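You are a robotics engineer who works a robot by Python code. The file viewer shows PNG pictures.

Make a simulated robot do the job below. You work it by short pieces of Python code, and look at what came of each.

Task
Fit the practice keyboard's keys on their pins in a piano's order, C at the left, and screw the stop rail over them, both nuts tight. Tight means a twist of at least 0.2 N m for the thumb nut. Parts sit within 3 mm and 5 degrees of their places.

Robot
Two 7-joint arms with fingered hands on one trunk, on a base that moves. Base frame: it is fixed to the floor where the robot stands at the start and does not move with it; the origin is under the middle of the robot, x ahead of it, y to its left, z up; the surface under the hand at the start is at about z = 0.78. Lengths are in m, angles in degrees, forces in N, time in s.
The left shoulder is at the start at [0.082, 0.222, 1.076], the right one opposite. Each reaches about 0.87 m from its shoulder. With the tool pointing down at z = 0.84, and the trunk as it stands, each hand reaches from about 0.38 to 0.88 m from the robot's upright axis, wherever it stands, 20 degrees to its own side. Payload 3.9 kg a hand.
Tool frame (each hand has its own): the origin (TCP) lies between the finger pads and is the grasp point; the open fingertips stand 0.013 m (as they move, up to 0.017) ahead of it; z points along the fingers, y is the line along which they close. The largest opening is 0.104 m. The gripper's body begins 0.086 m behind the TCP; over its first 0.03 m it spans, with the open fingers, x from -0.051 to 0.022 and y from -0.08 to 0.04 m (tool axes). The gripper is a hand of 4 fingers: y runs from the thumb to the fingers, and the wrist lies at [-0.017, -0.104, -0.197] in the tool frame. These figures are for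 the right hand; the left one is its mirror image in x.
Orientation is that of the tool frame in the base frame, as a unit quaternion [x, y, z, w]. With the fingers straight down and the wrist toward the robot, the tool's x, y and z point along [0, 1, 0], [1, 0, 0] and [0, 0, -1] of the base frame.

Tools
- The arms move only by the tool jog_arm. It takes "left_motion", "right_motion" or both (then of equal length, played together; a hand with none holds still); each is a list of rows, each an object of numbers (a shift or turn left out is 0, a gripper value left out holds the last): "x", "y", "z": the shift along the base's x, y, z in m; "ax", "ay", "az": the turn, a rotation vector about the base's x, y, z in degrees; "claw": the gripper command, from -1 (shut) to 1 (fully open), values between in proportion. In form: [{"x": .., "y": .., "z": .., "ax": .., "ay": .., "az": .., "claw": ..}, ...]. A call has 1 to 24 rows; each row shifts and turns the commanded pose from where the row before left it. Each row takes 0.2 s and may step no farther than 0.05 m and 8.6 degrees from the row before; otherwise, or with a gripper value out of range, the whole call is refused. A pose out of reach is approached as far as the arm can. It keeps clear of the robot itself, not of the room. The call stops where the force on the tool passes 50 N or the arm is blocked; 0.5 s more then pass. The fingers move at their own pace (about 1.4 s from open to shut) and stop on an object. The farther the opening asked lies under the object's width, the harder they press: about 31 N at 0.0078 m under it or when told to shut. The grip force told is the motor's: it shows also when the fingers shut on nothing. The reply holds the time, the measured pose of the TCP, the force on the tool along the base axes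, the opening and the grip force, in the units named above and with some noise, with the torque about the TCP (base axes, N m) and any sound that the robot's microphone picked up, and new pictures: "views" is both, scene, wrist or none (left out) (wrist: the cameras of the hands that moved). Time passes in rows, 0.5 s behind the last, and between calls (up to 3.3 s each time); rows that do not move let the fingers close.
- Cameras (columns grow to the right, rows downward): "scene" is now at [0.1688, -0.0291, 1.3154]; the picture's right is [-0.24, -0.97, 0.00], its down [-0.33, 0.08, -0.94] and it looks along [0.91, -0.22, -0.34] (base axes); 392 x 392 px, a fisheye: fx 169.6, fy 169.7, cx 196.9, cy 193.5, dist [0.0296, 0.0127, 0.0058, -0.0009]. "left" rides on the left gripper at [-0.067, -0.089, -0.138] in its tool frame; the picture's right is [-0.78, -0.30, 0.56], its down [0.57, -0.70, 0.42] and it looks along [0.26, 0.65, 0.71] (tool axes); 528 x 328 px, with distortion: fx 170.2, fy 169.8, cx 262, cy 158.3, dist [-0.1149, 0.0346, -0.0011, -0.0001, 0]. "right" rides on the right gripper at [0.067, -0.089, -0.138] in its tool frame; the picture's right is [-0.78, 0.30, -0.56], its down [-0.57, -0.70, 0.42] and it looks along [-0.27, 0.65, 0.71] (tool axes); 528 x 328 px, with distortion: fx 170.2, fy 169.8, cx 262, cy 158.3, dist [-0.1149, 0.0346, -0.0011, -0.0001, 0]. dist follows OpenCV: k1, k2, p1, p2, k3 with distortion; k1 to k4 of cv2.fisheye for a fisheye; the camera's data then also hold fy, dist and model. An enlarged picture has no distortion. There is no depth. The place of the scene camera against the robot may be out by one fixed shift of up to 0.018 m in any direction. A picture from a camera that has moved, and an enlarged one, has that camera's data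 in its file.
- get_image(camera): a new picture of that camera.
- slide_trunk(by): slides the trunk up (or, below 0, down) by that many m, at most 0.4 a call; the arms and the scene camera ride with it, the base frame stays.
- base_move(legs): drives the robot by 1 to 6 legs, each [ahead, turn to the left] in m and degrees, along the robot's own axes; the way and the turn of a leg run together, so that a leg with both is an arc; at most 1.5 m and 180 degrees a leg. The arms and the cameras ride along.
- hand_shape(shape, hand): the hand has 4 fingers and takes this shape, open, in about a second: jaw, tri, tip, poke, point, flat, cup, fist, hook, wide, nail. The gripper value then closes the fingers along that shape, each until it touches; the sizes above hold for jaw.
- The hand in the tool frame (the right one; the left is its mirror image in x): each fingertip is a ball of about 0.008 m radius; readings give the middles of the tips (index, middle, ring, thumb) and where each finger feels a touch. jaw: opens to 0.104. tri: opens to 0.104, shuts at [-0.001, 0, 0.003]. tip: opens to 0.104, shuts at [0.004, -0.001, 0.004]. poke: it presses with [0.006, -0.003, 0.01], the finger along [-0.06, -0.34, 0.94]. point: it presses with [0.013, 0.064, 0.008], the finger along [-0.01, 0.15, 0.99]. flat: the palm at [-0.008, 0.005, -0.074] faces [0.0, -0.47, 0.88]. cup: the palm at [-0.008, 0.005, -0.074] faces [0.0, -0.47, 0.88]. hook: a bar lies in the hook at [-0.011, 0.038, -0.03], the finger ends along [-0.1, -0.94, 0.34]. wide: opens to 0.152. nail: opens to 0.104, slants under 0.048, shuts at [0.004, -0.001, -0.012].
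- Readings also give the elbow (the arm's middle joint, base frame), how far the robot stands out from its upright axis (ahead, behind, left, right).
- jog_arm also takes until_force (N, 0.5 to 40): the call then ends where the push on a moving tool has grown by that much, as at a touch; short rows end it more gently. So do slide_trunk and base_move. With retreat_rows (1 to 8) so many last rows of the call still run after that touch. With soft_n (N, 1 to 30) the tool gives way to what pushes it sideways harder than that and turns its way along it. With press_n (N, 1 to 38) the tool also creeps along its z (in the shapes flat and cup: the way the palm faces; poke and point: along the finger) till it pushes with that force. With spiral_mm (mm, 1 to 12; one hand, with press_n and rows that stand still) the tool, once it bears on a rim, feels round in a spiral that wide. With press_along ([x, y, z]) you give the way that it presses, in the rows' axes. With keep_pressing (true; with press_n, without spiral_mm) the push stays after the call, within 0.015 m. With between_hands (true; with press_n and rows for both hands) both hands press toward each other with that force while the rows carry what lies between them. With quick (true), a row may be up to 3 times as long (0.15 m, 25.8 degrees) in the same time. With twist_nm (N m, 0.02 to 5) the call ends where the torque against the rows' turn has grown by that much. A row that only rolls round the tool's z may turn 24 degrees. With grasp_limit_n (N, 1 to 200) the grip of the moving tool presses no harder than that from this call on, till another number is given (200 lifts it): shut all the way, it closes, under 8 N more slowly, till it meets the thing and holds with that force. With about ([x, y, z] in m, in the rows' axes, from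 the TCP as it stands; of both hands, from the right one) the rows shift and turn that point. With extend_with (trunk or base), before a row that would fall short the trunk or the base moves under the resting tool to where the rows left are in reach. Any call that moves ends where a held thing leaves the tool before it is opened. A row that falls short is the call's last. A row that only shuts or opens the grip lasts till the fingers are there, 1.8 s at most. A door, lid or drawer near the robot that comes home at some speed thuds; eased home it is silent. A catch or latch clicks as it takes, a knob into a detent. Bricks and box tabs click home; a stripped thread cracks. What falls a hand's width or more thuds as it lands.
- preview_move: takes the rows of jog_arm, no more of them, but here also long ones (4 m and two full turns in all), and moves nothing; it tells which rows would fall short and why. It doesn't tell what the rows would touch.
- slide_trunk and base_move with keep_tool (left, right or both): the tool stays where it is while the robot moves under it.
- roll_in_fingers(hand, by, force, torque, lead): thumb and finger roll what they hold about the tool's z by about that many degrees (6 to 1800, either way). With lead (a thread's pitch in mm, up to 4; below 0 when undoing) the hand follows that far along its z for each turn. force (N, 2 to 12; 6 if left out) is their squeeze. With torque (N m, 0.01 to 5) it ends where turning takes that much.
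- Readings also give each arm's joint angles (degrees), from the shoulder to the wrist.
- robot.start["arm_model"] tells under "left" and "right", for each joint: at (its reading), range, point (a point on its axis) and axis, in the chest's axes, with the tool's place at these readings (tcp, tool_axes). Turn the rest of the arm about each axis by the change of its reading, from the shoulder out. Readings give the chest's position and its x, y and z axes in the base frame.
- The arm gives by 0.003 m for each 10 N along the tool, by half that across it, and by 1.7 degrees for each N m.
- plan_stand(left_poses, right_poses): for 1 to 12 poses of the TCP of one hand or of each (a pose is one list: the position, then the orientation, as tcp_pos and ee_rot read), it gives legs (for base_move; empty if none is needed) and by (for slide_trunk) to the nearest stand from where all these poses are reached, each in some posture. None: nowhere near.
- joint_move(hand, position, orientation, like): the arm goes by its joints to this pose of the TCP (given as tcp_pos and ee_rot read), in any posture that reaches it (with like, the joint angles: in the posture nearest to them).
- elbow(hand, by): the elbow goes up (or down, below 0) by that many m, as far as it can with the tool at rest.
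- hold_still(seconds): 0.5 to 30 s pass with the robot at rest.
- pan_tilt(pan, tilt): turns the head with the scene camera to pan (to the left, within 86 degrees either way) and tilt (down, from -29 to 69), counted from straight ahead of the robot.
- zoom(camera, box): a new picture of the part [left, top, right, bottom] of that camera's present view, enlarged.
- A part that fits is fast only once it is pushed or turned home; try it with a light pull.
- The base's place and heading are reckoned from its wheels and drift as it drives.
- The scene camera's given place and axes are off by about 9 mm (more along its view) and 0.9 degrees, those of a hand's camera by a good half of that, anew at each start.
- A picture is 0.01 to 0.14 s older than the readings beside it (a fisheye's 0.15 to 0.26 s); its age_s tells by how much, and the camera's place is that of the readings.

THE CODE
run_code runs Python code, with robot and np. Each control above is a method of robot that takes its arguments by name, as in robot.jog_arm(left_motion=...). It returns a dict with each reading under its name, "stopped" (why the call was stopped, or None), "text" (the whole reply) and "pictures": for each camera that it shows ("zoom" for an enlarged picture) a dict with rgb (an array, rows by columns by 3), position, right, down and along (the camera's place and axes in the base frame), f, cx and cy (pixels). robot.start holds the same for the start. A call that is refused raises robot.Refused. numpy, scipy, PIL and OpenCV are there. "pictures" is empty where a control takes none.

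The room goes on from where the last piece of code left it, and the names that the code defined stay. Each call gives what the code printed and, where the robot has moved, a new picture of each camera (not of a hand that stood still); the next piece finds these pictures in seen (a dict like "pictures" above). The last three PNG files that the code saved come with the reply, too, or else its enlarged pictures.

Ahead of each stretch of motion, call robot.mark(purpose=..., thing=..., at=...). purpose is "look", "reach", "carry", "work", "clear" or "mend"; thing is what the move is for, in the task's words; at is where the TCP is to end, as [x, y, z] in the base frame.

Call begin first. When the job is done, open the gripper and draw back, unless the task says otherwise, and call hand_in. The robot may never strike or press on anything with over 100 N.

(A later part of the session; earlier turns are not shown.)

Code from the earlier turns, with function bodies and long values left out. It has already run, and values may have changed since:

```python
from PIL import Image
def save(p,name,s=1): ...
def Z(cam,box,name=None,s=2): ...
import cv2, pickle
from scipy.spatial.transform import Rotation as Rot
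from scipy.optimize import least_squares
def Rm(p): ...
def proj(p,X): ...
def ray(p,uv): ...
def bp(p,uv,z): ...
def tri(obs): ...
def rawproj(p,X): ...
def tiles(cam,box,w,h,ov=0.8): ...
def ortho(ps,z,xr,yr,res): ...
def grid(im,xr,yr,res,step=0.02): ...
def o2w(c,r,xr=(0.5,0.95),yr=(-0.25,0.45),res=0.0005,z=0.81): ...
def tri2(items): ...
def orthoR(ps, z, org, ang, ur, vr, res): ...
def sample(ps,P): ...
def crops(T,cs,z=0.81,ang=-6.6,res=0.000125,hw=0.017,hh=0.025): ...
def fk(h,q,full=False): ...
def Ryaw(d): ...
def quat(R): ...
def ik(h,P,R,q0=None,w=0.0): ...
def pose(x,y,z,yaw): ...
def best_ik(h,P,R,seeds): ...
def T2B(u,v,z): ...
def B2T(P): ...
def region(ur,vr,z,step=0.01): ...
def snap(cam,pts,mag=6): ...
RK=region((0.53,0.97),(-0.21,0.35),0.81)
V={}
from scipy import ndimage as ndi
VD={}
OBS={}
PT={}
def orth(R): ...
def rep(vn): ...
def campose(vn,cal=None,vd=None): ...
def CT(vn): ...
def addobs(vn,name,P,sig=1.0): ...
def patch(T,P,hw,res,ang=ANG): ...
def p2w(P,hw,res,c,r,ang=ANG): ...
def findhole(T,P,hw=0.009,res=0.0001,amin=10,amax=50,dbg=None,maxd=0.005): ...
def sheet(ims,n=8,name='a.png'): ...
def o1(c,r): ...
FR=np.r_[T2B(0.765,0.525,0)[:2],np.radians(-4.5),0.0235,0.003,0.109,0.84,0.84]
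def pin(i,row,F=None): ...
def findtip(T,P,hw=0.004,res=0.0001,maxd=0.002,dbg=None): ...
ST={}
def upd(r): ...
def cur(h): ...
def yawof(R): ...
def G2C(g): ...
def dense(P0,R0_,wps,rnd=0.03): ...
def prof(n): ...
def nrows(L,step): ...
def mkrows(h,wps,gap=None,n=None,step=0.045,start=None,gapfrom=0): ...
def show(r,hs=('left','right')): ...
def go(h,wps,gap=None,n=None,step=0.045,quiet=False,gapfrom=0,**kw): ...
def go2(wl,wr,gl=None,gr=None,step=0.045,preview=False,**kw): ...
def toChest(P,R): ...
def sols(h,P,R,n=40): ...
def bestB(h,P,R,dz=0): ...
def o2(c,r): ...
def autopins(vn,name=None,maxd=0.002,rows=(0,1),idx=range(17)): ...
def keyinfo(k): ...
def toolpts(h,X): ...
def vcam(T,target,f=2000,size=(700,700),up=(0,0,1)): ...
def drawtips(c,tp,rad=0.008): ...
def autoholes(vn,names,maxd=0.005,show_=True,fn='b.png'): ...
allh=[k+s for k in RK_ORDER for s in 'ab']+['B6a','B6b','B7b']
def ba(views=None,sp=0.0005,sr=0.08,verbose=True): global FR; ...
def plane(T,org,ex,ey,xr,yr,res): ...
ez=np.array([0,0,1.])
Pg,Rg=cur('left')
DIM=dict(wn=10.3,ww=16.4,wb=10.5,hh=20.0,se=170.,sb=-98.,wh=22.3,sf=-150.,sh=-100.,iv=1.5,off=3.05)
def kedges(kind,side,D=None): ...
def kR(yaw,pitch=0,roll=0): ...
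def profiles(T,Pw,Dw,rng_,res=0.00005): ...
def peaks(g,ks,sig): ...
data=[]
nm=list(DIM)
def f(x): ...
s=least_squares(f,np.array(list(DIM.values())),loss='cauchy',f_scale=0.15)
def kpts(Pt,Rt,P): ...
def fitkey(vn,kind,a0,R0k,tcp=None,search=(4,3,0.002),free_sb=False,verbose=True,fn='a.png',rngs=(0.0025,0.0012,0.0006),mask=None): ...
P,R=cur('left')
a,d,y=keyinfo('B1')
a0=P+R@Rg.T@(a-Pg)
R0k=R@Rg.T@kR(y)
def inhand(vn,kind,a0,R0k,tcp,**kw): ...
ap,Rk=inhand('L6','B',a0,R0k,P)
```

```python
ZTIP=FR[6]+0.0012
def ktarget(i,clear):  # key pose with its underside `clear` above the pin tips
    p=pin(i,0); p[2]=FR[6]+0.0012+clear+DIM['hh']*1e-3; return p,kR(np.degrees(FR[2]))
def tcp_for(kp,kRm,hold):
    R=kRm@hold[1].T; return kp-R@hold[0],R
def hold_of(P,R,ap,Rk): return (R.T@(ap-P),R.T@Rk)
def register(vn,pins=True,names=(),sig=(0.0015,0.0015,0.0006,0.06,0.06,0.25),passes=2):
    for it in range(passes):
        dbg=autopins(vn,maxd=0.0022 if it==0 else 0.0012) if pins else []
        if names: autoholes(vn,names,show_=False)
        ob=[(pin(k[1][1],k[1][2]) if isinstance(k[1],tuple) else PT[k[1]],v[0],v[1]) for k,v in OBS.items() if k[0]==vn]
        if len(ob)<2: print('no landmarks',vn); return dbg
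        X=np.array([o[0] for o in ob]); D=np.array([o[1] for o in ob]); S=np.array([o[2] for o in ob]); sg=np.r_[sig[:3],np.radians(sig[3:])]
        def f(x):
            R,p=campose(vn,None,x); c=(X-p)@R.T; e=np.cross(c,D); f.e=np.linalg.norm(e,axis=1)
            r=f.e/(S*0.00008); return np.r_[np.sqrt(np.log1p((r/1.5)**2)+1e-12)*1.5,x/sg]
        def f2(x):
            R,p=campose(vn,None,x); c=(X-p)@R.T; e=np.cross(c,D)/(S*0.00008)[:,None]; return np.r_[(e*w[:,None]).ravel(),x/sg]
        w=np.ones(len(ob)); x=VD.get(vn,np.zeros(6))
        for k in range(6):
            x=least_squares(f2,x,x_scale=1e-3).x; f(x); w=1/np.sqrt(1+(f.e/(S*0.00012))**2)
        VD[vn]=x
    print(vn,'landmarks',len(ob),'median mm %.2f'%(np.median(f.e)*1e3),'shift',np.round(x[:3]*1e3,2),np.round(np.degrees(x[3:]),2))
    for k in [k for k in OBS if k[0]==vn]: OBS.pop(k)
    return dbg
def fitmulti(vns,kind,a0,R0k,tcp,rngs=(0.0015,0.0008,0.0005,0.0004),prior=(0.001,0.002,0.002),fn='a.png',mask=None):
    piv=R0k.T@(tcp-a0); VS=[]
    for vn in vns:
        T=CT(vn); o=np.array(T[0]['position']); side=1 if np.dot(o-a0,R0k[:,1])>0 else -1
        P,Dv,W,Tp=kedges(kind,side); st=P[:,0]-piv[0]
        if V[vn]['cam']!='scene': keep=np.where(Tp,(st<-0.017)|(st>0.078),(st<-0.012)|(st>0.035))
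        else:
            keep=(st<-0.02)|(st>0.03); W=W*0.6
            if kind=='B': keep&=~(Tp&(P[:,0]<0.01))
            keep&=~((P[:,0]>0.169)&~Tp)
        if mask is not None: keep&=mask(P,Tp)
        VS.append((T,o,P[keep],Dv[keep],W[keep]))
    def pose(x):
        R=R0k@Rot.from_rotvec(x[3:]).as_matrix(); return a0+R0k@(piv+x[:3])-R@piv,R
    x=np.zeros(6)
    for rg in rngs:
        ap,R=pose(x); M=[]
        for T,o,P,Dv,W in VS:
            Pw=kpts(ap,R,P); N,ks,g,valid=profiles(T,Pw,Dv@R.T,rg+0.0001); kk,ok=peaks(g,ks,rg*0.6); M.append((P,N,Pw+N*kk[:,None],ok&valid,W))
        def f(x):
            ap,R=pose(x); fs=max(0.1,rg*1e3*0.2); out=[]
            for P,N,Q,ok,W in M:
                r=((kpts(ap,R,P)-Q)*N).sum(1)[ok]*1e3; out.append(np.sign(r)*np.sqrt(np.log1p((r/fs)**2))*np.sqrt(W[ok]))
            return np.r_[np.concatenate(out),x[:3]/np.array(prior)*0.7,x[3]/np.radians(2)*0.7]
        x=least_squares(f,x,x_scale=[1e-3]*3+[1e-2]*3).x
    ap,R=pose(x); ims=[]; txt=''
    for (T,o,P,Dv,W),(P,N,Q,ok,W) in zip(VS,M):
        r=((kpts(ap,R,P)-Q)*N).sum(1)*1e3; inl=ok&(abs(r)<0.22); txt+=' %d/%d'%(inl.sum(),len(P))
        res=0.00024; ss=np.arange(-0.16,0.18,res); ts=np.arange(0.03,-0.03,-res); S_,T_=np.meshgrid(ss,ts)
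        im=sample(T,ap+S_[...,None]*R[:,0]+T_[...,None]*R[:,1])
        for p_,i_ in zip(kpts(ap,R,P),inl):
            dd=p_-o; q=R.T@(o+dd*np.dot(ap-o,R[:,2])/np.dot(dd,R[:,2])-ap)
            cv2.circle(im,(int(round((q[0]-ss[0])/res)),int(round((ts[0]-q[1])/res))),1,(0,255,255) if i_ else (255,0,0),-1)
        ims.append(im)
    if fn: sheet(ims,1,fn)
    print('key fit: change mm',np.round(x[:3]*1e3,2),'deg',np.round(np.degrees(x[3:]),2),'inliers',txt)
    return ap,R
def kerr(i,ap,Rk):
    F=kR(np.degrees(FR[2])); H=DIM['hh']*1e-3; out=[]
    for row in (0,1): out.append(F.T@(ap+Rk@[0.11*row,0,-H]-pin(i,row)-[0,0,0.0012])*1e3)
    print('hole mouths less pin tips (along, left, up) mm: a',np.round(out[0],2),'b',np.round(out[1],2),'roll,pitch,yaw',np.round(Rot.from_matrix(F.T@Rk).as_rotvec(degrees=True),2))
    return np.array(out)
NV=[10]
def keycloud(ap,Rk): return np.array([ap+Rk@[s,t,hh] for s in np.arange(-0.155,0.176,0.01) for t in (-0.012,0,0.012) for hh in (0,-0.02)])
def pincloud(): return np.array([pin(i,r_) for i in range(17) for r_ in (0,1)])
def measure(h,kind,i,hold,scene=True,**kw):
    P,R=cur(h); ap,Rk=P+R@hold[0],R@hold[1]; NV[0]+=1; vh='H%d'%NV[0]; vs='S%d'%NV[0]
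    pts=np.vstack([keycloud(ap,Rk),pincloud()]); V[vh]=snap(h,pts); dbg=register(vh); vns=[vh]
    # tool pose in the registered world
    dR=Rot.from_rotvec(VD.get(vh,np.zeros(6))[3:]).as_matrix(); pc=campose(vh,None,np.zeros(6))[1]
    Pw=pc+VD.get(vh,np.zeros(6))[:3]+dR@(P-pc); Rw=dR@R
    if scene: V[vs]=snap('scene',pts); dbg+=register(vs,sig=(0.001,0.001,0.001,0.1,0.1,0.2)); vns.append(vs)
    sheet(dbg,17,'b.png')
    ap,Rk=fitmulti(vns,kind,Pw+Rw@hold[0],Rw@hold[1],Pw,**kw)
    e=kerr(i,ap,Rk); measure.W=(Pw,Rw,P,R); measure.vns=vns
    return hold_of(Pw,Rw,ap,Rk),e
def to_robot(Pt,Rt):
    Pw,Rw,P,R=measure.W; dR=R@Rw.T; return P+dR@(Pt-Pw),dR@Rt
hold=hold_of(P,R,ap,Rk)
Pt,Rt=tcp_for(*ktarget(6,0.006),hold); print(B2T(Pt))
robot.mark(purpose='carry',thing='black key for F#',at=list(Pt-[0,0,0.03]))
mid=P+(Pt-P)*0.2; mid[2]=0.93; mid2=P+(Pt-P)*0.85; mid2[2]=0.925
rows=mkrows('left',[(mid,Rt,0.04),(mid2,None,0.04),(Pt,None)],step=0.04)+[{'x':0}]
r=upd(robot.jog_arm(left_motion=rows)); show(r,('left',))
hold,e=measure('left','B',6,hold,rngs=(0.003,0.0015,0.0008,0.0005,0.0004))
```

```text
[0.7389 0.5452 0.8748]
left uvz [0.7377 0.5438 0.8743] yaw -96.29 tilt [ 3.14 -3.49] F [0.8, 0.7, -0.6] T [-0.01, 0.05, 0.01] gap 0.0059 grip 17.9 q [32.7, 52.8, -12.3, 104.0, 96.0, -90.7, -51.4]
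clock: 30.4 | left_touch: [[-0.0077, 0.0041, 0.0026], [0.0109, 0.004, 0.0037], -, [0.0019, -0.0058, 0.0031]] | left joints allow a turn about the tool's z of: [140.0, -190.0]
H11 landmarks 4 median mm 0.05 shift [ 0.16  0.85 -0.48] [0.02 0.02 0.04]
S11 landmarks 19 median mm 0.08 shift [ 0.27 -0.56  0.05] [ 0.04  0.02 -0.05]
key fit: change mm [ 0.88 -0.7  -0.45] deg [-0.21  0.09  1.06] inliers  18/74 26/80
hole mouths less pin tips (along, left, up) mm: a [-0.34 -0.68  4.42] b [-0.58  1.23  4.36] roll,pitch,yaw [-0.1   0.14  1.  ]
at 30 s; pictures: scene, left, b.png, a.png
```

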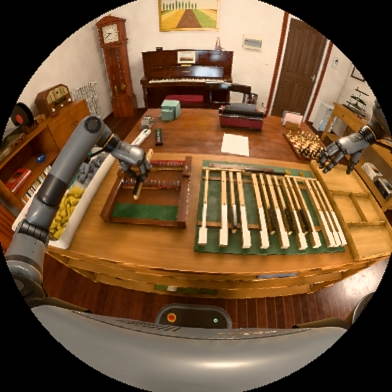

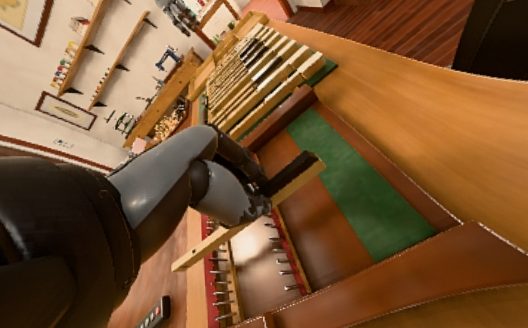

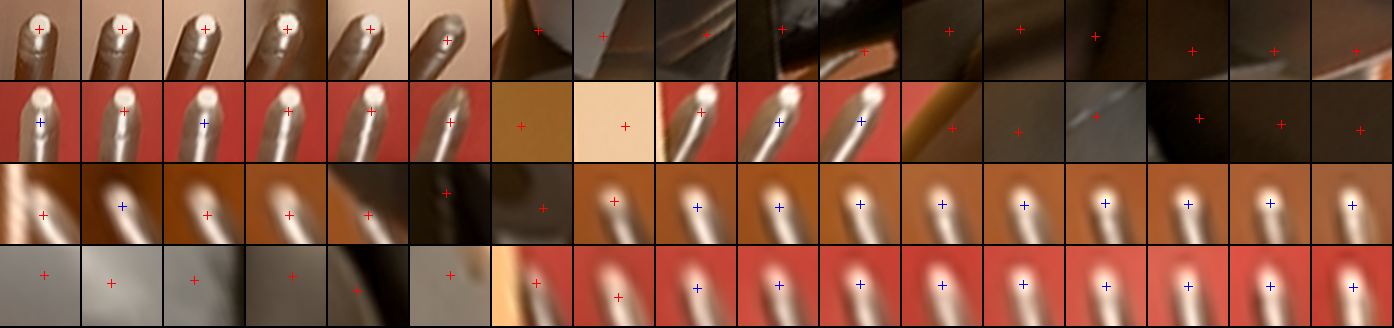

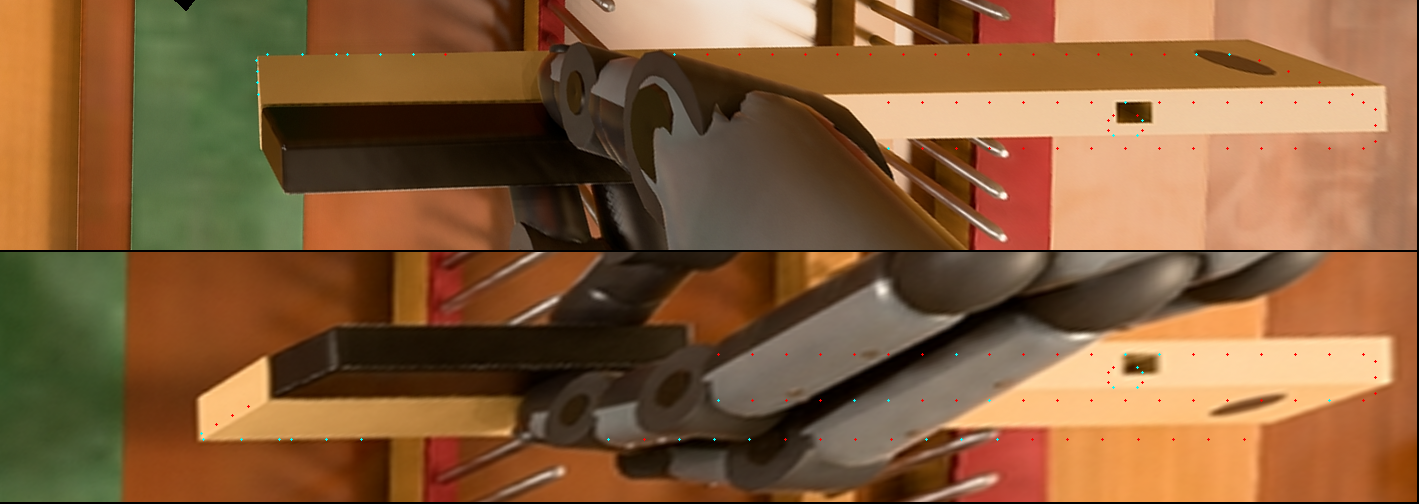

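```python
def findtip(T,P,hw=0.006,res=0.0001,maxd=0.002,dbg=None):
    im=patch(T,P,hw,res); b=im[...,2].astype(np.float32); n=b.shape[0]
    yy,xx=np.mgrid[-20:21,-20:21]; rr=np.hypot(xx,yy)
    disk=(rr<=9.5).astype(np.float32); disk/=disk.sum(); ring=((rr>13)&(rr<=19)).astype(np.float32); ring/=ring.sum()
    m=cv2.filter2D(b,-1,disk); m2=cv2.filter2D(b*b,-1,disk); g=m-0.6*cv2.filter2D(b,-1,ring)-0.6*np.sqrt(np.maximum(m2-m*m,0))
    g=cv2.GaussianBlur(g,(0,0),1.5)
    R_,C_=np.mgrid[:n,:n]; g2=np.where(np.hypot(R_-n/2,C_-n/2)*res<maxd,g,-1e3)
    r,c=np.unravel_index(np.argmax(g2),g.shape); ok=np.hypot(r-n/2,c-n/2)*res<maxd-2*res and m[r,c]>150 and g[r,c]>85
    if dbg is not None:
        im=im[20:-20,20:-20].copy(); cv2.drawMarker(im,(int(c)-20,int(r)-20),(0,0,255) if ok else (255,0,0),0,8,1); dbg.append(im)
    return p2w(P,hw,res,c,r) if ok else None
for vn in ('H11','S11'): VD[vn]=np.zeros(6)
for k in [k for k in OBS if isinstance(k[1],tuple)]: OBS.pop(k)
dbg=[]
for vn in ('L1','L2','R1','H11'): dbg+=autopins(vn,maxd=0.0032 if vn=='H11' else 0.002)
sheet(dbg,17,'b.png')
V['S11']['tiles']+=snap('scene',RK)['tiles']; autoholes('S11',[n for n in allh if n[:2]!='B1']+['railL','railR','nut1','nut2'],show_=False)
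ba()
```

```text
left mm [ 1.   -4.02 -9.05] deg [ 0.009 -0.173 -0.091]
right mm [ 0.58 -2.89  0.53] deg [-0.482 -0.403 -0.253]
scene mm [10.29  2.87 -3.55] deg [ 0.317 -0.064  1.033]
FR [ 0.8204  0.431  -0.0862  0.0235  0.0031  0.1101  0.8385  0.8385] head -4.940451542864986
H11 n 5 rms mm 0.038 [-0.52  0.64 -0.82] [0.025 0.023 0.001]
L1 n 44 rms mm 0.056 [ 0.2  -0.04  0.08] [0.01  0.024 0.024]
L2 n 60 rms mm 0.081 [ 0.11  0.29 -0.14] [-0.006 -0.038 -0.094]
L3 n 10 rms mm 0.029 [-0.19 -0.52  0.26] [-0.017  0.056  0.061]
L4 n 3 rms mm 0.024 [ 0.43 -0.07  0.52] [-0.003 -0.037 -0.006]
R1 n 45 rms mm 0.075 [ 0.13 -0.15 -0.29] [ 0.033 -0.005 -0.01 ]
R2 n 27 rms mm 0.038 [-0.16 -0.09  0.31] [ 0.003 -0.033  0.004]
S1 n 13 rms mm 0.056 [ 0.35 -3.68  0.07] [ 0.092  0.227 -0.011]
S11 n 30 rms mm 0.162 [0.01 0.15 0.21] [-0.     0.004 -0.055]
S2 n 32 rms mm 0.065 [ 0.    0.18 -0.18] [-0.013 -0.     0.137]
S3b n 25 rms mm 0.075 [-0.02 -0.36 -0.03] [ 0.011 -0.002 -0.05 ]
rack z 0.8154568651769623
at 30 s; pictures: b.png
```

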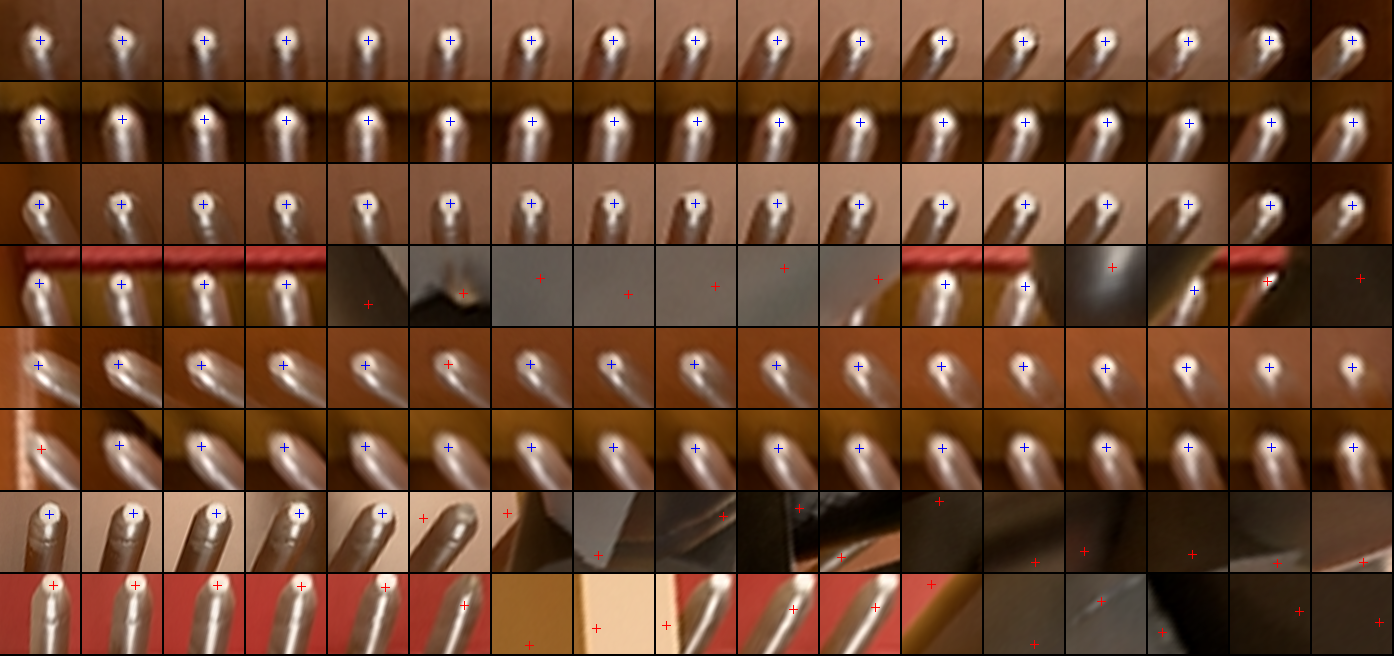

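```python
print(V['H11']['raw']['age_s'],V['S11']['raw']['age_s'])
V['H11']['tiles']+=snap('left',region((0.68,0.71),(-0.15,0.33),0.8155))['tiles']
dbg=autopins('H11',maxd=0.003); autoholes('H11',[n for n in allh if n[:2]!='B1' and n[-1]=='a'][:8],fn='c.png'); V['H11']['loose']=2; ba(verbose=False)
dbg=autopins('H11',maxd=0.002); ba(); sheet(dbg,17,'b.png')
c=vcam(CT('S11'),cur('left')[0],3000,(700,600)); tp=toolpts('left',ST['left_fingertips'])[[0,1,3]]; drawtips(c,tp); Image.fromarray(c['rgb']).save('a.png')
```

```text
0.026 0.237
left mm [ 0.77 -4.   -9.07] deg [ 0.029 -0.17  -0.077]
right mm [ 0.66 -2.81  0.64] deg [-0.5   -0.392 -0.243]
scene mm [10.36  2.82 -3.52] deg [ 0.32  -0.047  1.049]
FR [ 0.8205  0.4312 -0.0859  0.0235  0.0031  0.1101  0.8384  0.8384] head -4.9224670524743805
H11 n 19 rms mm 0.081 [-0.51  0.63 -1.19] [0.089 0.05  0.026]
L1 n 44 rms mm 0.056 [ 0.16 -0.07  0.04] [0.013 0.024 0.02 ]
L2 n 60 rms mm 0.080 [-0.08  0.37 -0.22] [-0.01  -0.036 -0.094]
L3 n 10 rms mm 0.032 [-0.31 -0.39  0.14] [-0.015  0.065  0.062]
L4 n 3 rms mm 0.023 [0.31 0.06 0.38] [ 0.001 -0.032 -0.006]
R1 n 45 rms mm 0.075 [ 0.11 -0.05 -0.29] [ 0.04  -0.008 -0.009]
R2 n 27 rms mm 0.039 [-0.06 -0.07  0.31] [ 0.    -0.04   0.004]
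S1 n 13 rms mm 0.056 [ 0.31 -3.73  0.08] [ 0.094  0.226 -0.01 ]
S11 n 30 rms mm 0.162 [0.01 0.15 0.21] [-0.     0.004 -0.055]
S2 n 32 rms mm 0.065 [ 0.    0.18 -0.18] [-0.013 -0.     0.137]
S3b n 25 rms mm 0.076 [-0.02 -0.36 -0.03] [ 0.011 -0.002 -0.049]
rack z 0.8154109523742433
at 30 s; pictures: c.png, b.png, a.png
```

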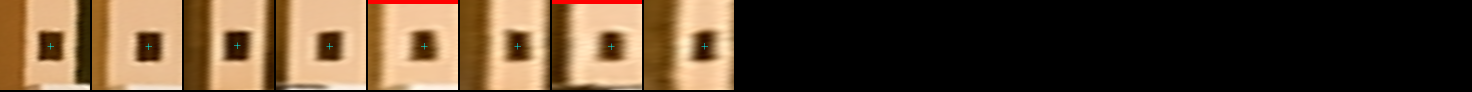

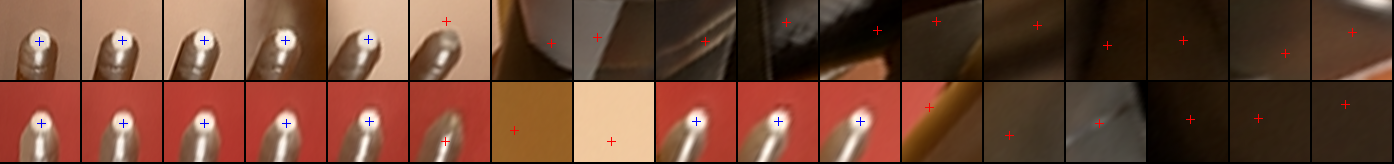

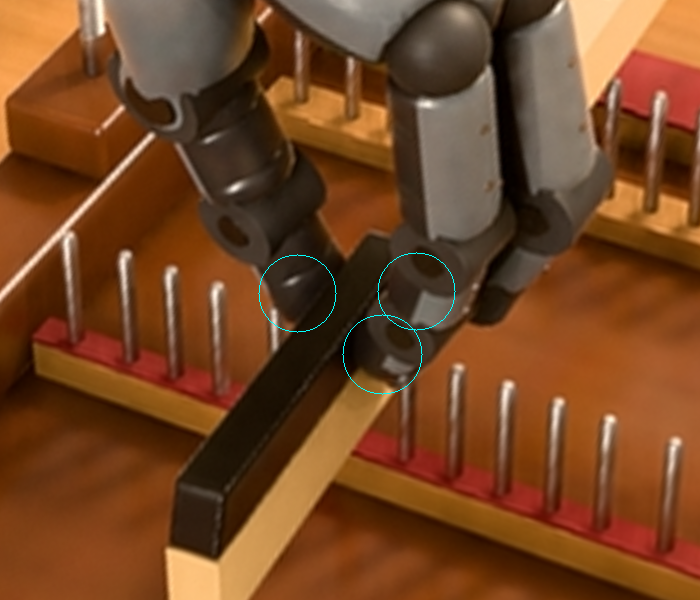

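```python
ims=[]
for k,vn,sd in (('B2','L2',1),('B1','L3',1),('B3','L2',1),('B4','R2',-1),('B5','R2',-1),('B4','S2',1)):
    a,d,y=keyinfo(k); lv=np.array([-d[1],d[0],0]); ims.append(plane(CT(vn),a+lv*sd*0.0053,d,ez,(-0.112,-0.078),(-0.024,0.02),0.0001))
for k,vn in (('B2','R1'),('B1','R1'),('B1','L3')):
    a,d,y=keyinfo(k); lv=np.array([-d[1],d[0],0]); ims.append(plane(CT(vn),a,-lv,d,(-0.017,0.017),(-0.022,0.022),0.0001))
sheet(ims,5,'c.png')
def inhand0(vn,a0,R0k,tcp):
    T=CT(vn); o=np.array(T[0]['position']); piv=R0k.T@(tcp-a0)
    f=findhole(T,a0+R0k[:,0]*0.110,hw=0.02,res=0.00015,amin=22,amax=55,maxd=0.016)
    if f is None or abs(f[1][1]/f[1][0]-1.7)>0.35: print('rear hole not found',f); return None
    dr=f[0]-o; dr/=np.linalg.norm(dr)
    def pose(x):
        R=R0k@Rot.from_rotvec([0,x[0],x[1]]).as_matrix(); return a0+R0k@piv-R@piv,R
    x=least_squares(lambda x:np.cross(dr,pose(x)[0]+pose(x)[1][:,0]*0.11-o)*1e3,[0,0]).x
    print('from hole: pitch,yaw',np.round(np.degrees(x),2)); return pose(x)
def toolworld(vh,P,R):
    vd=VD.get(vh,np.zeros(6)); dR=Rot.from_rotvec(vd[3:]).as_matrix(); pc=campose(vh,None,np.zeros(6))[1]
    return pc+vd[:3]+dR@(P-pc),dR@R
P,R=cur('left'); Pw,Rw=toolworld('H11',P,R)
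a1,R1=inhand0('H11',Pw+Rw@hold[0],Rw@hold[1],Pw)
ap,Rk=fitmulti(['H11'],'B',a1,R1,Pw,rngs=(0.0025,0.0015,0.0008,0.0005,0.0004)); kerr(6,ap,Rk)
ap2,Rk2=fitmulti(['H11','S11'],'B',ap,Rk,Pw,rngs=(0.0015,0.0008,0.0005,0.0004)); kerr(6,ap2,Rk2)
```

```text
from hole: pitch,yaw [-0.48  1.61]
key fit: change mm [0.02 1.74 1.23] deg [-0.63  0.52 -0.68] inliers  73/74
hole mouths less pin tips (along, left, up) mm: a [-1.22  1.18  4.73] b [-1.37  4.97  4.32] roll,pitch,yaw [-0.67  0.2   1.97]
key fit: change mm [ 0.53 -0.39 -0.56] deg [ 0.16 -0.06  0.03] inliers  73/74 45/80
hole mouths less pin tips (along, left, up) mm: a [-0.65  0.9   4.2 ] b [-0.8   4.75  3.91] roll,pitch,yaw [-0.52  0.14  2.01]
at 30 s; pictures: c.png, a.png
```

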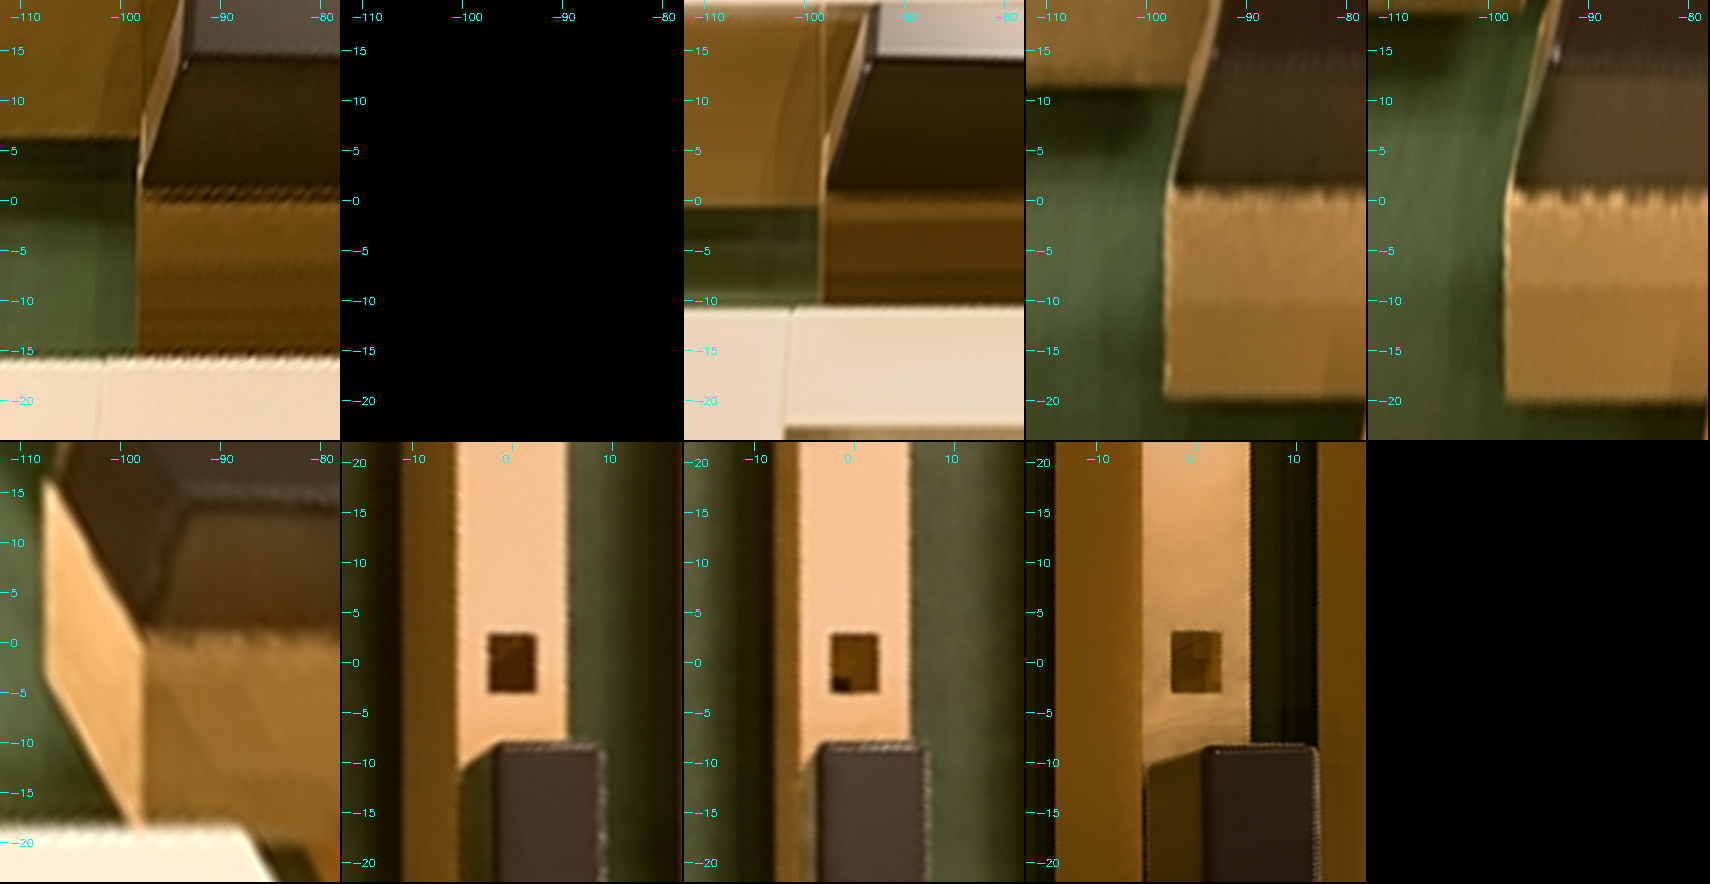

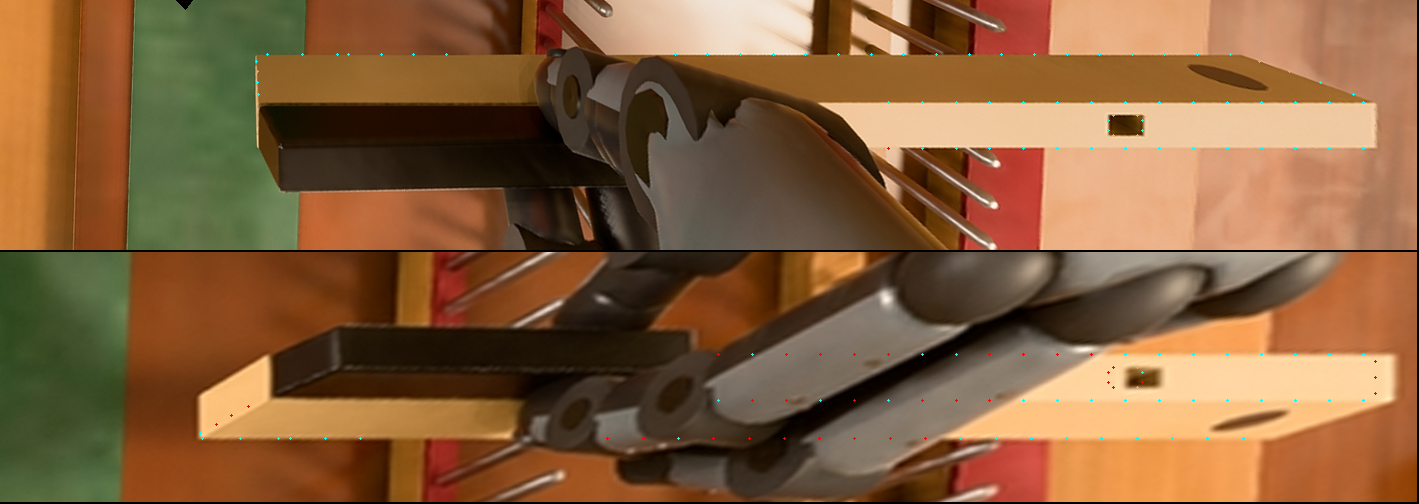

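```python
dbg=autopins('S11',maxd=0.003)
for k in [k for k in OBS if k[0]=='S11' and isinstance(k[1],tuple)]: OBS.pop(k)
R_,p_=campose('S11')
for k,v in OBS.items():
    if k[0]=='S11':
        e=np.cross(R_@(PT[k[1]]-p_),v[0])*1e3
        if np.linalg.norm(e)>0.2: print(k,np.round(e,2))
r=upd(robot.hold_still(seconds=0.5)); show(r,('left',))
pts=np.vstack([keycloud(ap,Rk),pincloud()])
V['S12']=snap('scene',np.vstack([pts,RK])); V['H12']=snap('left',pts)
VD['S12']=VD['S11'].copy(); VD['H12']=VD['H11'].copy()
dbg+=register('H12',sig=(0.002,0.002,0.002,0.1,0.1,0.25)); dbg+=autopins('S12',maxd=0.003); sheet(dbg,17,'b.png')
for k in [k for k in OBS if k[0]=='S12']: OBS.pop(k)
P,R=cur('left'); Pw,Rw=toolworld('H12',P,R)
a1,R1=inhand0('H12',ap,Rk,Pw)
ap,Rk=fitmulti(['H12'],'B',a1,R1,Pw,rngs=(0.0025,0.0015,0.0008,0.0005,0.0004)); kerr(6,ap,Rk)
ap2,Rk2=fitmulti(['H12','S12'],'B',ap,Rk,Pw,rngs=(0.0015,0.0008,0.0005,0.0004)); kerr(6,ap2,Rk2)
```

```text
('S11', 'W2a') [-0.15  0.69 -0.02]
('S11', 'W2b') [-0.16  0.85  0.09]
('S11', 'W4b') [ 0.24 -0.14 -0.09]
('S11', 'B3b') [ 0.17 -0.17 -0.08]
('S11', 'W5b') [ 0.14 -0.13 -0.07]
left uvz [0.7376 0.5435 0.8744] yaw -96.29 tilt [ 3.14 -3.49] F [-0.1, -0.3, -0.9] T [-0.04, 0.03, -0.03] gap 0.0059 grip 18.6 q [32.7, 52.8, -12.3, 104.1, 96.0, -90.7, -51.3]
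clock: 30.9 | left_mean force: [0.09, -0.06, -0.2] | left_touch: [[-0.008, 0.0046, 0.0038], [0.0112, 0.0029, 0.004], -, [0.0011, -0.0064, 0.0024]] | right_mean force: [0.42, -0.33, -0.14]
H12 landmarks 13 median mm 0.07 shift [-0.66  0.49 -1.24] [0.11 0.04 0.06]
from hole: pitch,yaw [-0.05 -0.11]
key fit: change mm [ 0.35 -0.55 -0.13] deg [0.21 0.04 0.14] inliers  73/74
hole mouths less pin tips (along, left, up) mm: a [-0.85  0.76  4.61] b [-1.01  4.62  4.22] roll,pitch,yaw [-0.47  0.19  2.01]
key fit: change mm [-0.04  0.14  0.24] deg [-0.01  0.03 -0.01] inliers  74/75 60/80
hole mouths less pin tips (along, left, up) mm: a [-0.91  0.9   4.84] b [-1.07  4.73  4.38] roll,pitch,yaw [-0.47  0.23  2.  ]
at 31 s; pictures: scene, b.png, a.png
```

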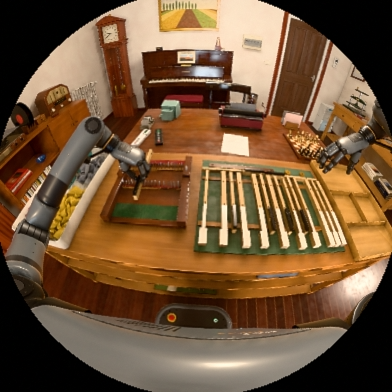

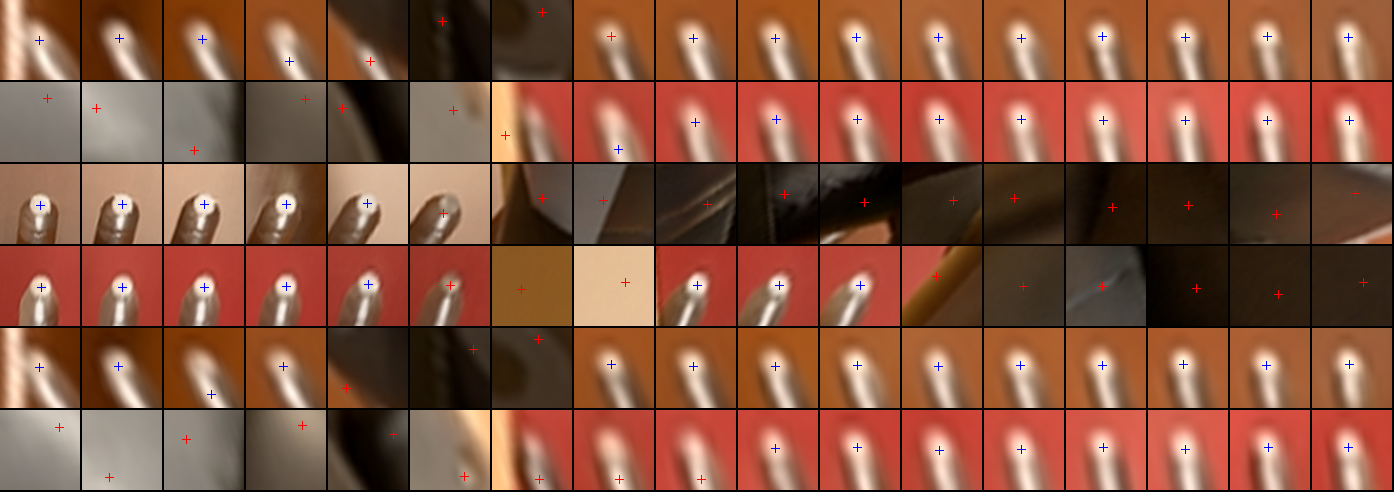

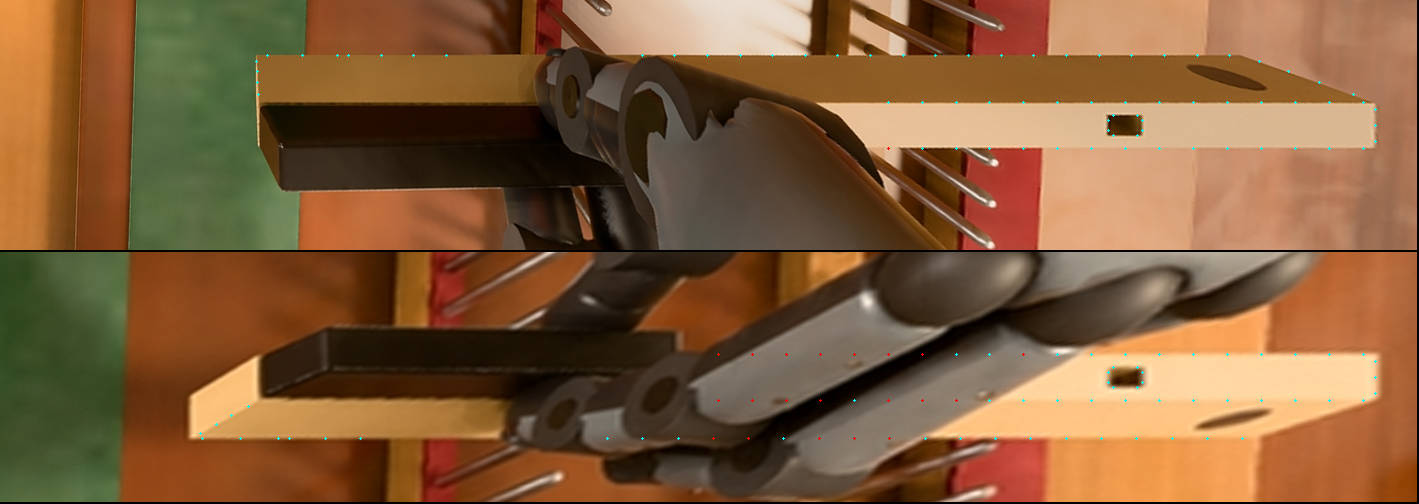

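```python
for k in [('S11','W2a'),('S11','W2b')]: OBS.pop(k,None)
LASTVD={'left':VD['H12'].copy(),'right':np.zeros(6)}
def measure(h,kind,i,hold,names=(),init=True,**kw):
    P,R=cur(h); ap,Rk=P+R@hold[0],R@hold[1]; NV[0]+=1; vh='H%d'%NV[0]
    pts=np.vstack([keycloud(ap,Rk),pincloud()]+([np.array([PT[n] for n in names])] if names else [])); V[vh]=snap(h,pts); VD[vh]=LASTVD[h].copy()
    dbg=register(vh,names=names,sig=(0.0015,0.0015,0.0015,0.08,0.08,0.2)); LASTVD[h]=VD[vh].copy()
    Pw,Rw=toolworld(vh,P,R); a1,R1=Pw+Rw@hold[0],Rw@hold[1]
    if init:
        o=inhand0(vh,a1,R1,Pw)
        if o is not None: a1,R1=o
    ap,Rk=fitmulti([vh],kind,a1,R1,Pw,**dict(dict(rngs=(0.0025,0.0015,0.0008,0.0005,0.0004)),**kw))
    top=np.array(Image.open('a.png')); sheet([i_ for i_ in dbg],17,'a.png'); bot=np.array(Image.open('a.png'))
    w=max(top.shape[1],bot.shape[1]); Image.fromarray(np.vstack([np.pad(x,((0,0),(0,w-x.shape[1]),(0,0))) for x in (top,bot)])).save('a.png')
    e=kerr(i,ap,Rk); measure.W=(Pw,Rw,P,R); measure.vh=vh; measure.K=(ap,Rk)
    return hold_of(Pw,Rw,ap,Rk),e
NV[0]=12
hold=hold_of(Pw,Rw,ap2,Rk2); measure.W=(Pw,Rw,P,R)
Pt,Rt=to_robot(*tcp_for(*ktarget(6,0.0015),hold)); print('want',B2T(Pt),yawof(Rt),np.degrees(Rt[:2,2]))
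r=go('left',[(Pt,Rt)],n=2)
hold,e=measure('left','B',6,hold)
```

```text
want [0.7384 0.5434 0.8709] -98.29754296578629 [ 3.2881 -3.1527]
left uvz [0.7377 0.5441 0.8709] yaw -97.77 tilt [ 3.37 -2.87] F [0.6, -0.8, 0.0] T [0.01, 0.07, 0.02] gap 0.0057 grip 18.3 q [33.2, 52.6, -12.9, 103.4, 96.0, -91.4, -53.0]
clock: 31.7 | left_touch: [[-0.008, 0.0051, 0.0031], [0.0112, 0.0043, 0.0032], -, [0.0009, -0.0055, 0.0032]] | left joints allow a turn about the tool's z of: [140.0, -200.0]
H13 landmarks 14 median mm 0.03 shift [ 0.15  0.84 -0.25] [ 0.04 -0.01 -0.07]
from hole: pitch,yaw [0.1  0.11]
key fit: change mm [-0.14 -0.05 -1.36] deg [-0.51 -0.56  0.04] inliers  75/75
hole mouths less pin tips (along, left, up) mm: a [0.19 0.91 1.56] b [0.1  1.97 2.62] roll,pitch,yaw [-0.32 -0.56  0.55]
at 32 s; pictures: scene, left, a.png
```

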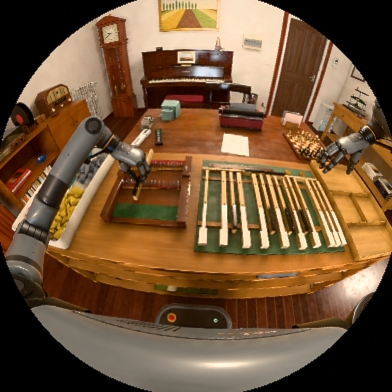

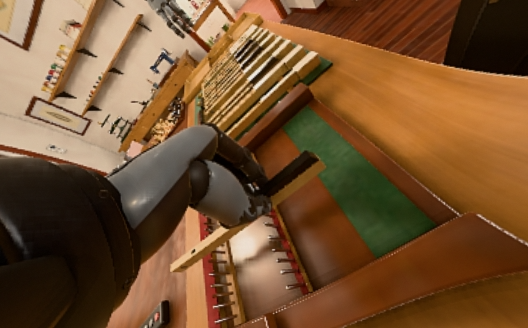

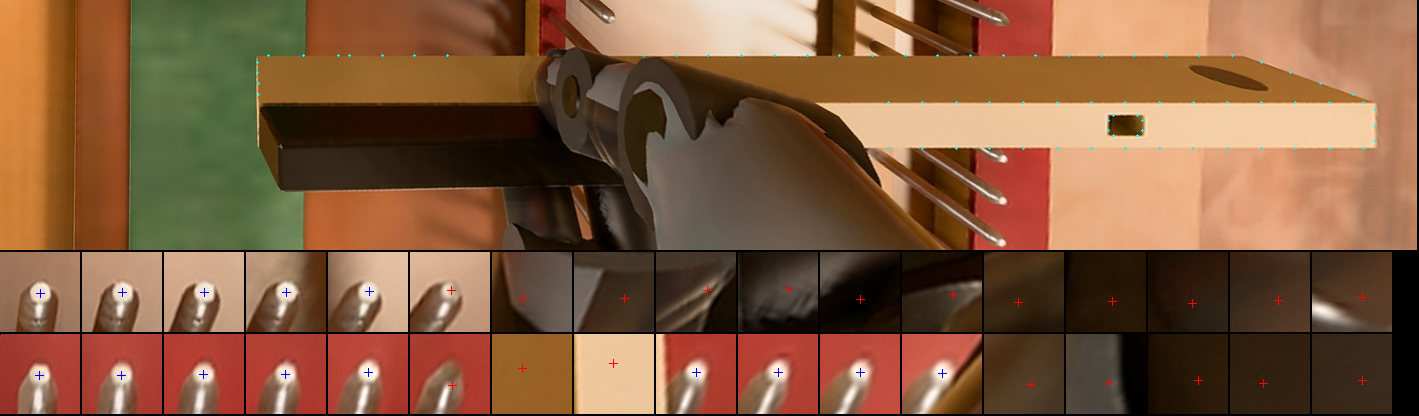

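```python
def incam(vn,ap,Rk):
    R,p=campose(vn); return R@(ap-p),R@Rk
c12=incam('H12',ap2,Rk2); c13=incam('H13',*measure.K)
print(c12[1].T@(c13[0]-c12[0])*1e3,Rot.from_matrix(c12[1].T@c13[1]).as_rotvec(degrees=True))
R13,p13=campose('H13')
ap_=p13+R13.T@c12[0]; Rk_=R13.T@c12[1]
ims=[]
for vn,(a_,R_) in (('H12',(ap2,Rk2)),('H13',(ap_,Rk_))):
    T=CT(vn); row=[]
    for s0 in (-0.095,-0.035,0.11,0.165):
        ss=np.arange(-0.014,0.014,0.00008); S_,T_=np.meshgrid(ss+s0,-ss*1.3); im=sample(T,a_+S_[...,None]*R_[:,0]+T_[...,None]*R_[:,1]); ims.append(im)
sheet(ims,4,'b.png')
for vn in ('H12','H13'): print(V[vn]['raw']['age_s'],V[vn]['raw']['position'],V[vn]['tiles'][0]['position'],V[vn]['tiles'][-1]['position'])
P,R=cur('left'); Rr,pr=rep('H13'); print(R.T@(pr-P),ST['left_ee_rot'])
```

```text
[ 0.1982 -0.0197 -0.1526] [-0.384  -0.6222  0.1858]
0.037 [0.7312 0.5589 1.004 ] [0.7312 0.5589 1.004 ] [0.7312 0.5589 1.004 ]
0.046 [0.7335 0.5598 1.0005] [0.7335 0.5598 1.0005] [0.7335 0.5598 1.0005]
[-0.0656 -0.088  -0.1379] [0.997, -0.067, 0.031, 0.023]
at 32 s; pictures: b.png
```

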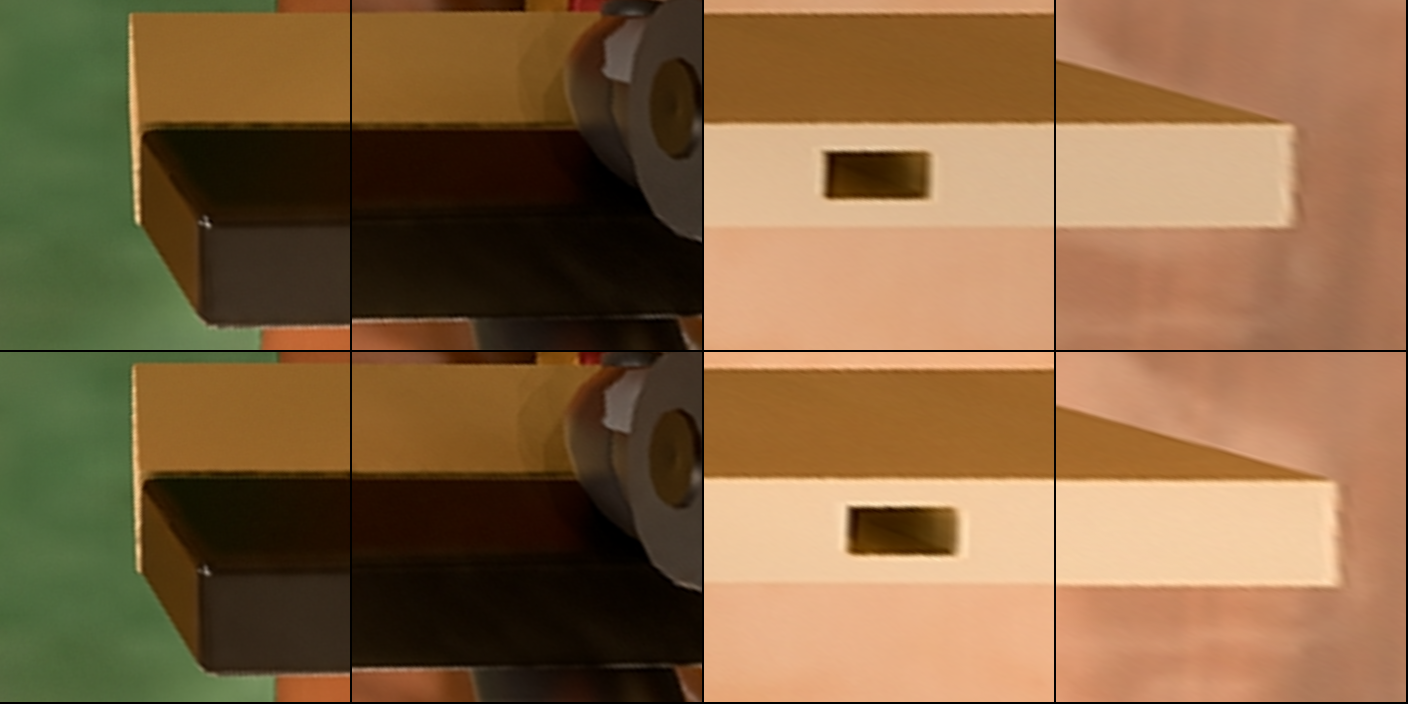

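```python
def camhold(vn,ap,Rk): return incam(vn,ap,Rk)
Pt,Rt=to_robot(*tcp_for(*ktarget(6,0.001),hold)); print('want',B2T(Pt),yawof(Rt),np.degrees(Rt[:2,2]))
r=go('left',[(Pt,Rt)],n=1)
hold,e=measure('left','B',6,hold)
P,R=cur('left'); Rr,pr=rep(measure.vh); print(R.T@(pr-P))
c14=incam(measure.vh,*measure.K); print(c13[1].T@(c14[0]-c13[0])*1e3,Rot.from_matrix(c13[1].T@c14[1]).as_rotvec(degrees=True))
```

```text
want [0.7379 0.5433 0.8706] -98.29963259759083 [ 2.8119 -2.5273]
left uvz [0.7392 0.5436 0.8702] yaw -98.45 tilt [ 2.65 -3.06] F [0.7, 0.3, -0.1] T [0.03, 0.05, -0.01] gap 0.0057 grip 18.1 q [33.8, 52.3, -13.4, 102.5, 96.5, -92.2, -53.4]
clock: 32.2 | left_touch: [[-0.0083, 0.0051, 0.003], [0.0108, 0.0039, 0.003], -, [0.0013, -0.0053, 0.0026]] | left joints allow a turn about the tool's z of: [140.0, -200.0]
H14 landmarks 16 median mm 0.01 shift [0.21 1.86 0.64] [0.   0.01 0.09]
from hole: pitch,yaw [ 0.69 -0.93]
key fit: change mm [-2.06 -0.96 -0.5 ] deg [ 0.1  -0.76  0.76] inliers  74/74
hole mouths less pin tips (along, left, up) mm: a [-0.57  0.11  1.02] b [-0.66 -0.22  0.89] roll,pitch,yaw [-0.47  0.06 -0.17]
[-0.0675 -0.0863 -0.1378]
[0.0211 0.104  0.0938] [-0.1949 -0.0071 -0.0218]
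at 32 s; pictures: scene, a.png
```

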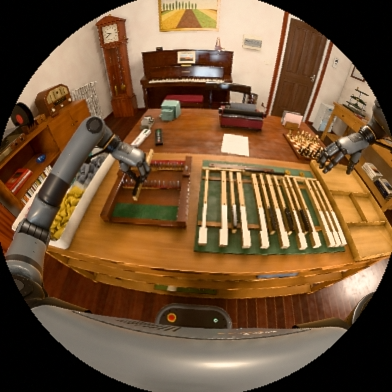

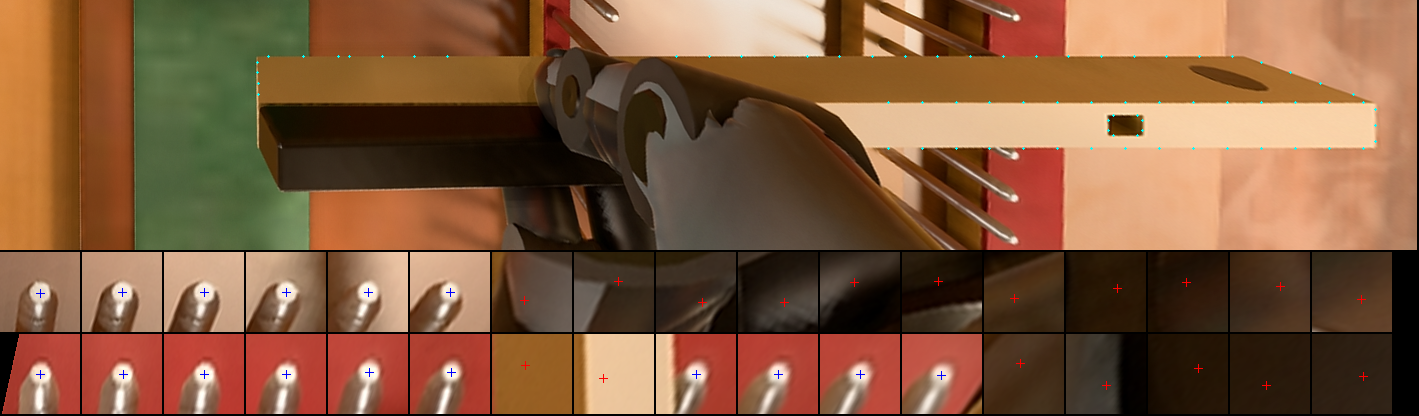

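```python
robot.mark(purpose='carry',thing='black key onto the F# pins',at=list(cur('left')[0]-[0,0,0.03]))
rows=[{'x':0.0003,'z':-0.002},{'z':-0.003},{'z':-0.004}]+[{'z':-0.005}]*4
r=upd(robot.jog_arm(left_motion=rows,until_force=3)); show(r,('left',))
hold,e=measure('left','B',6,hold)
```

```text
left uvz [0.7388 0.5446 0.8422] yaw -98.56 tilt [ 2.53 -3.06] F [-0.2, 1.1, -1.2] T [0.01, 0.03, 0.01] gap 0.0057 grip 18.2 q [31.9, 51.3, -14.8, 101.6, 94.6, -90.3, -55.8]
clock: 33.9 | left_touch: [[-0.0079, 0.0054, 0.0026], [0.0115, 0.0039, 0.0027], -, [0.0003, -0.0057, 0.0033]] | left joints allow a turn about the tool's z of: [140.0, -140.0]
no landmarks H15
from hole: pitch,yaw [-1.04  1.3 ]
key fit: change mm [1.75 1.47 0.9 ] deg [-0.16  1.08 -1.05] inliers  69/74
hole mouths less pin tips (along, left, up) mm: a [  0.67   2.66 -26.14] b [  0.58   2.58 -26.57] roll,pitch,yaw [-0.64  0.22 -0.04]
at 34 s; pictures: scene, left, a.png
```

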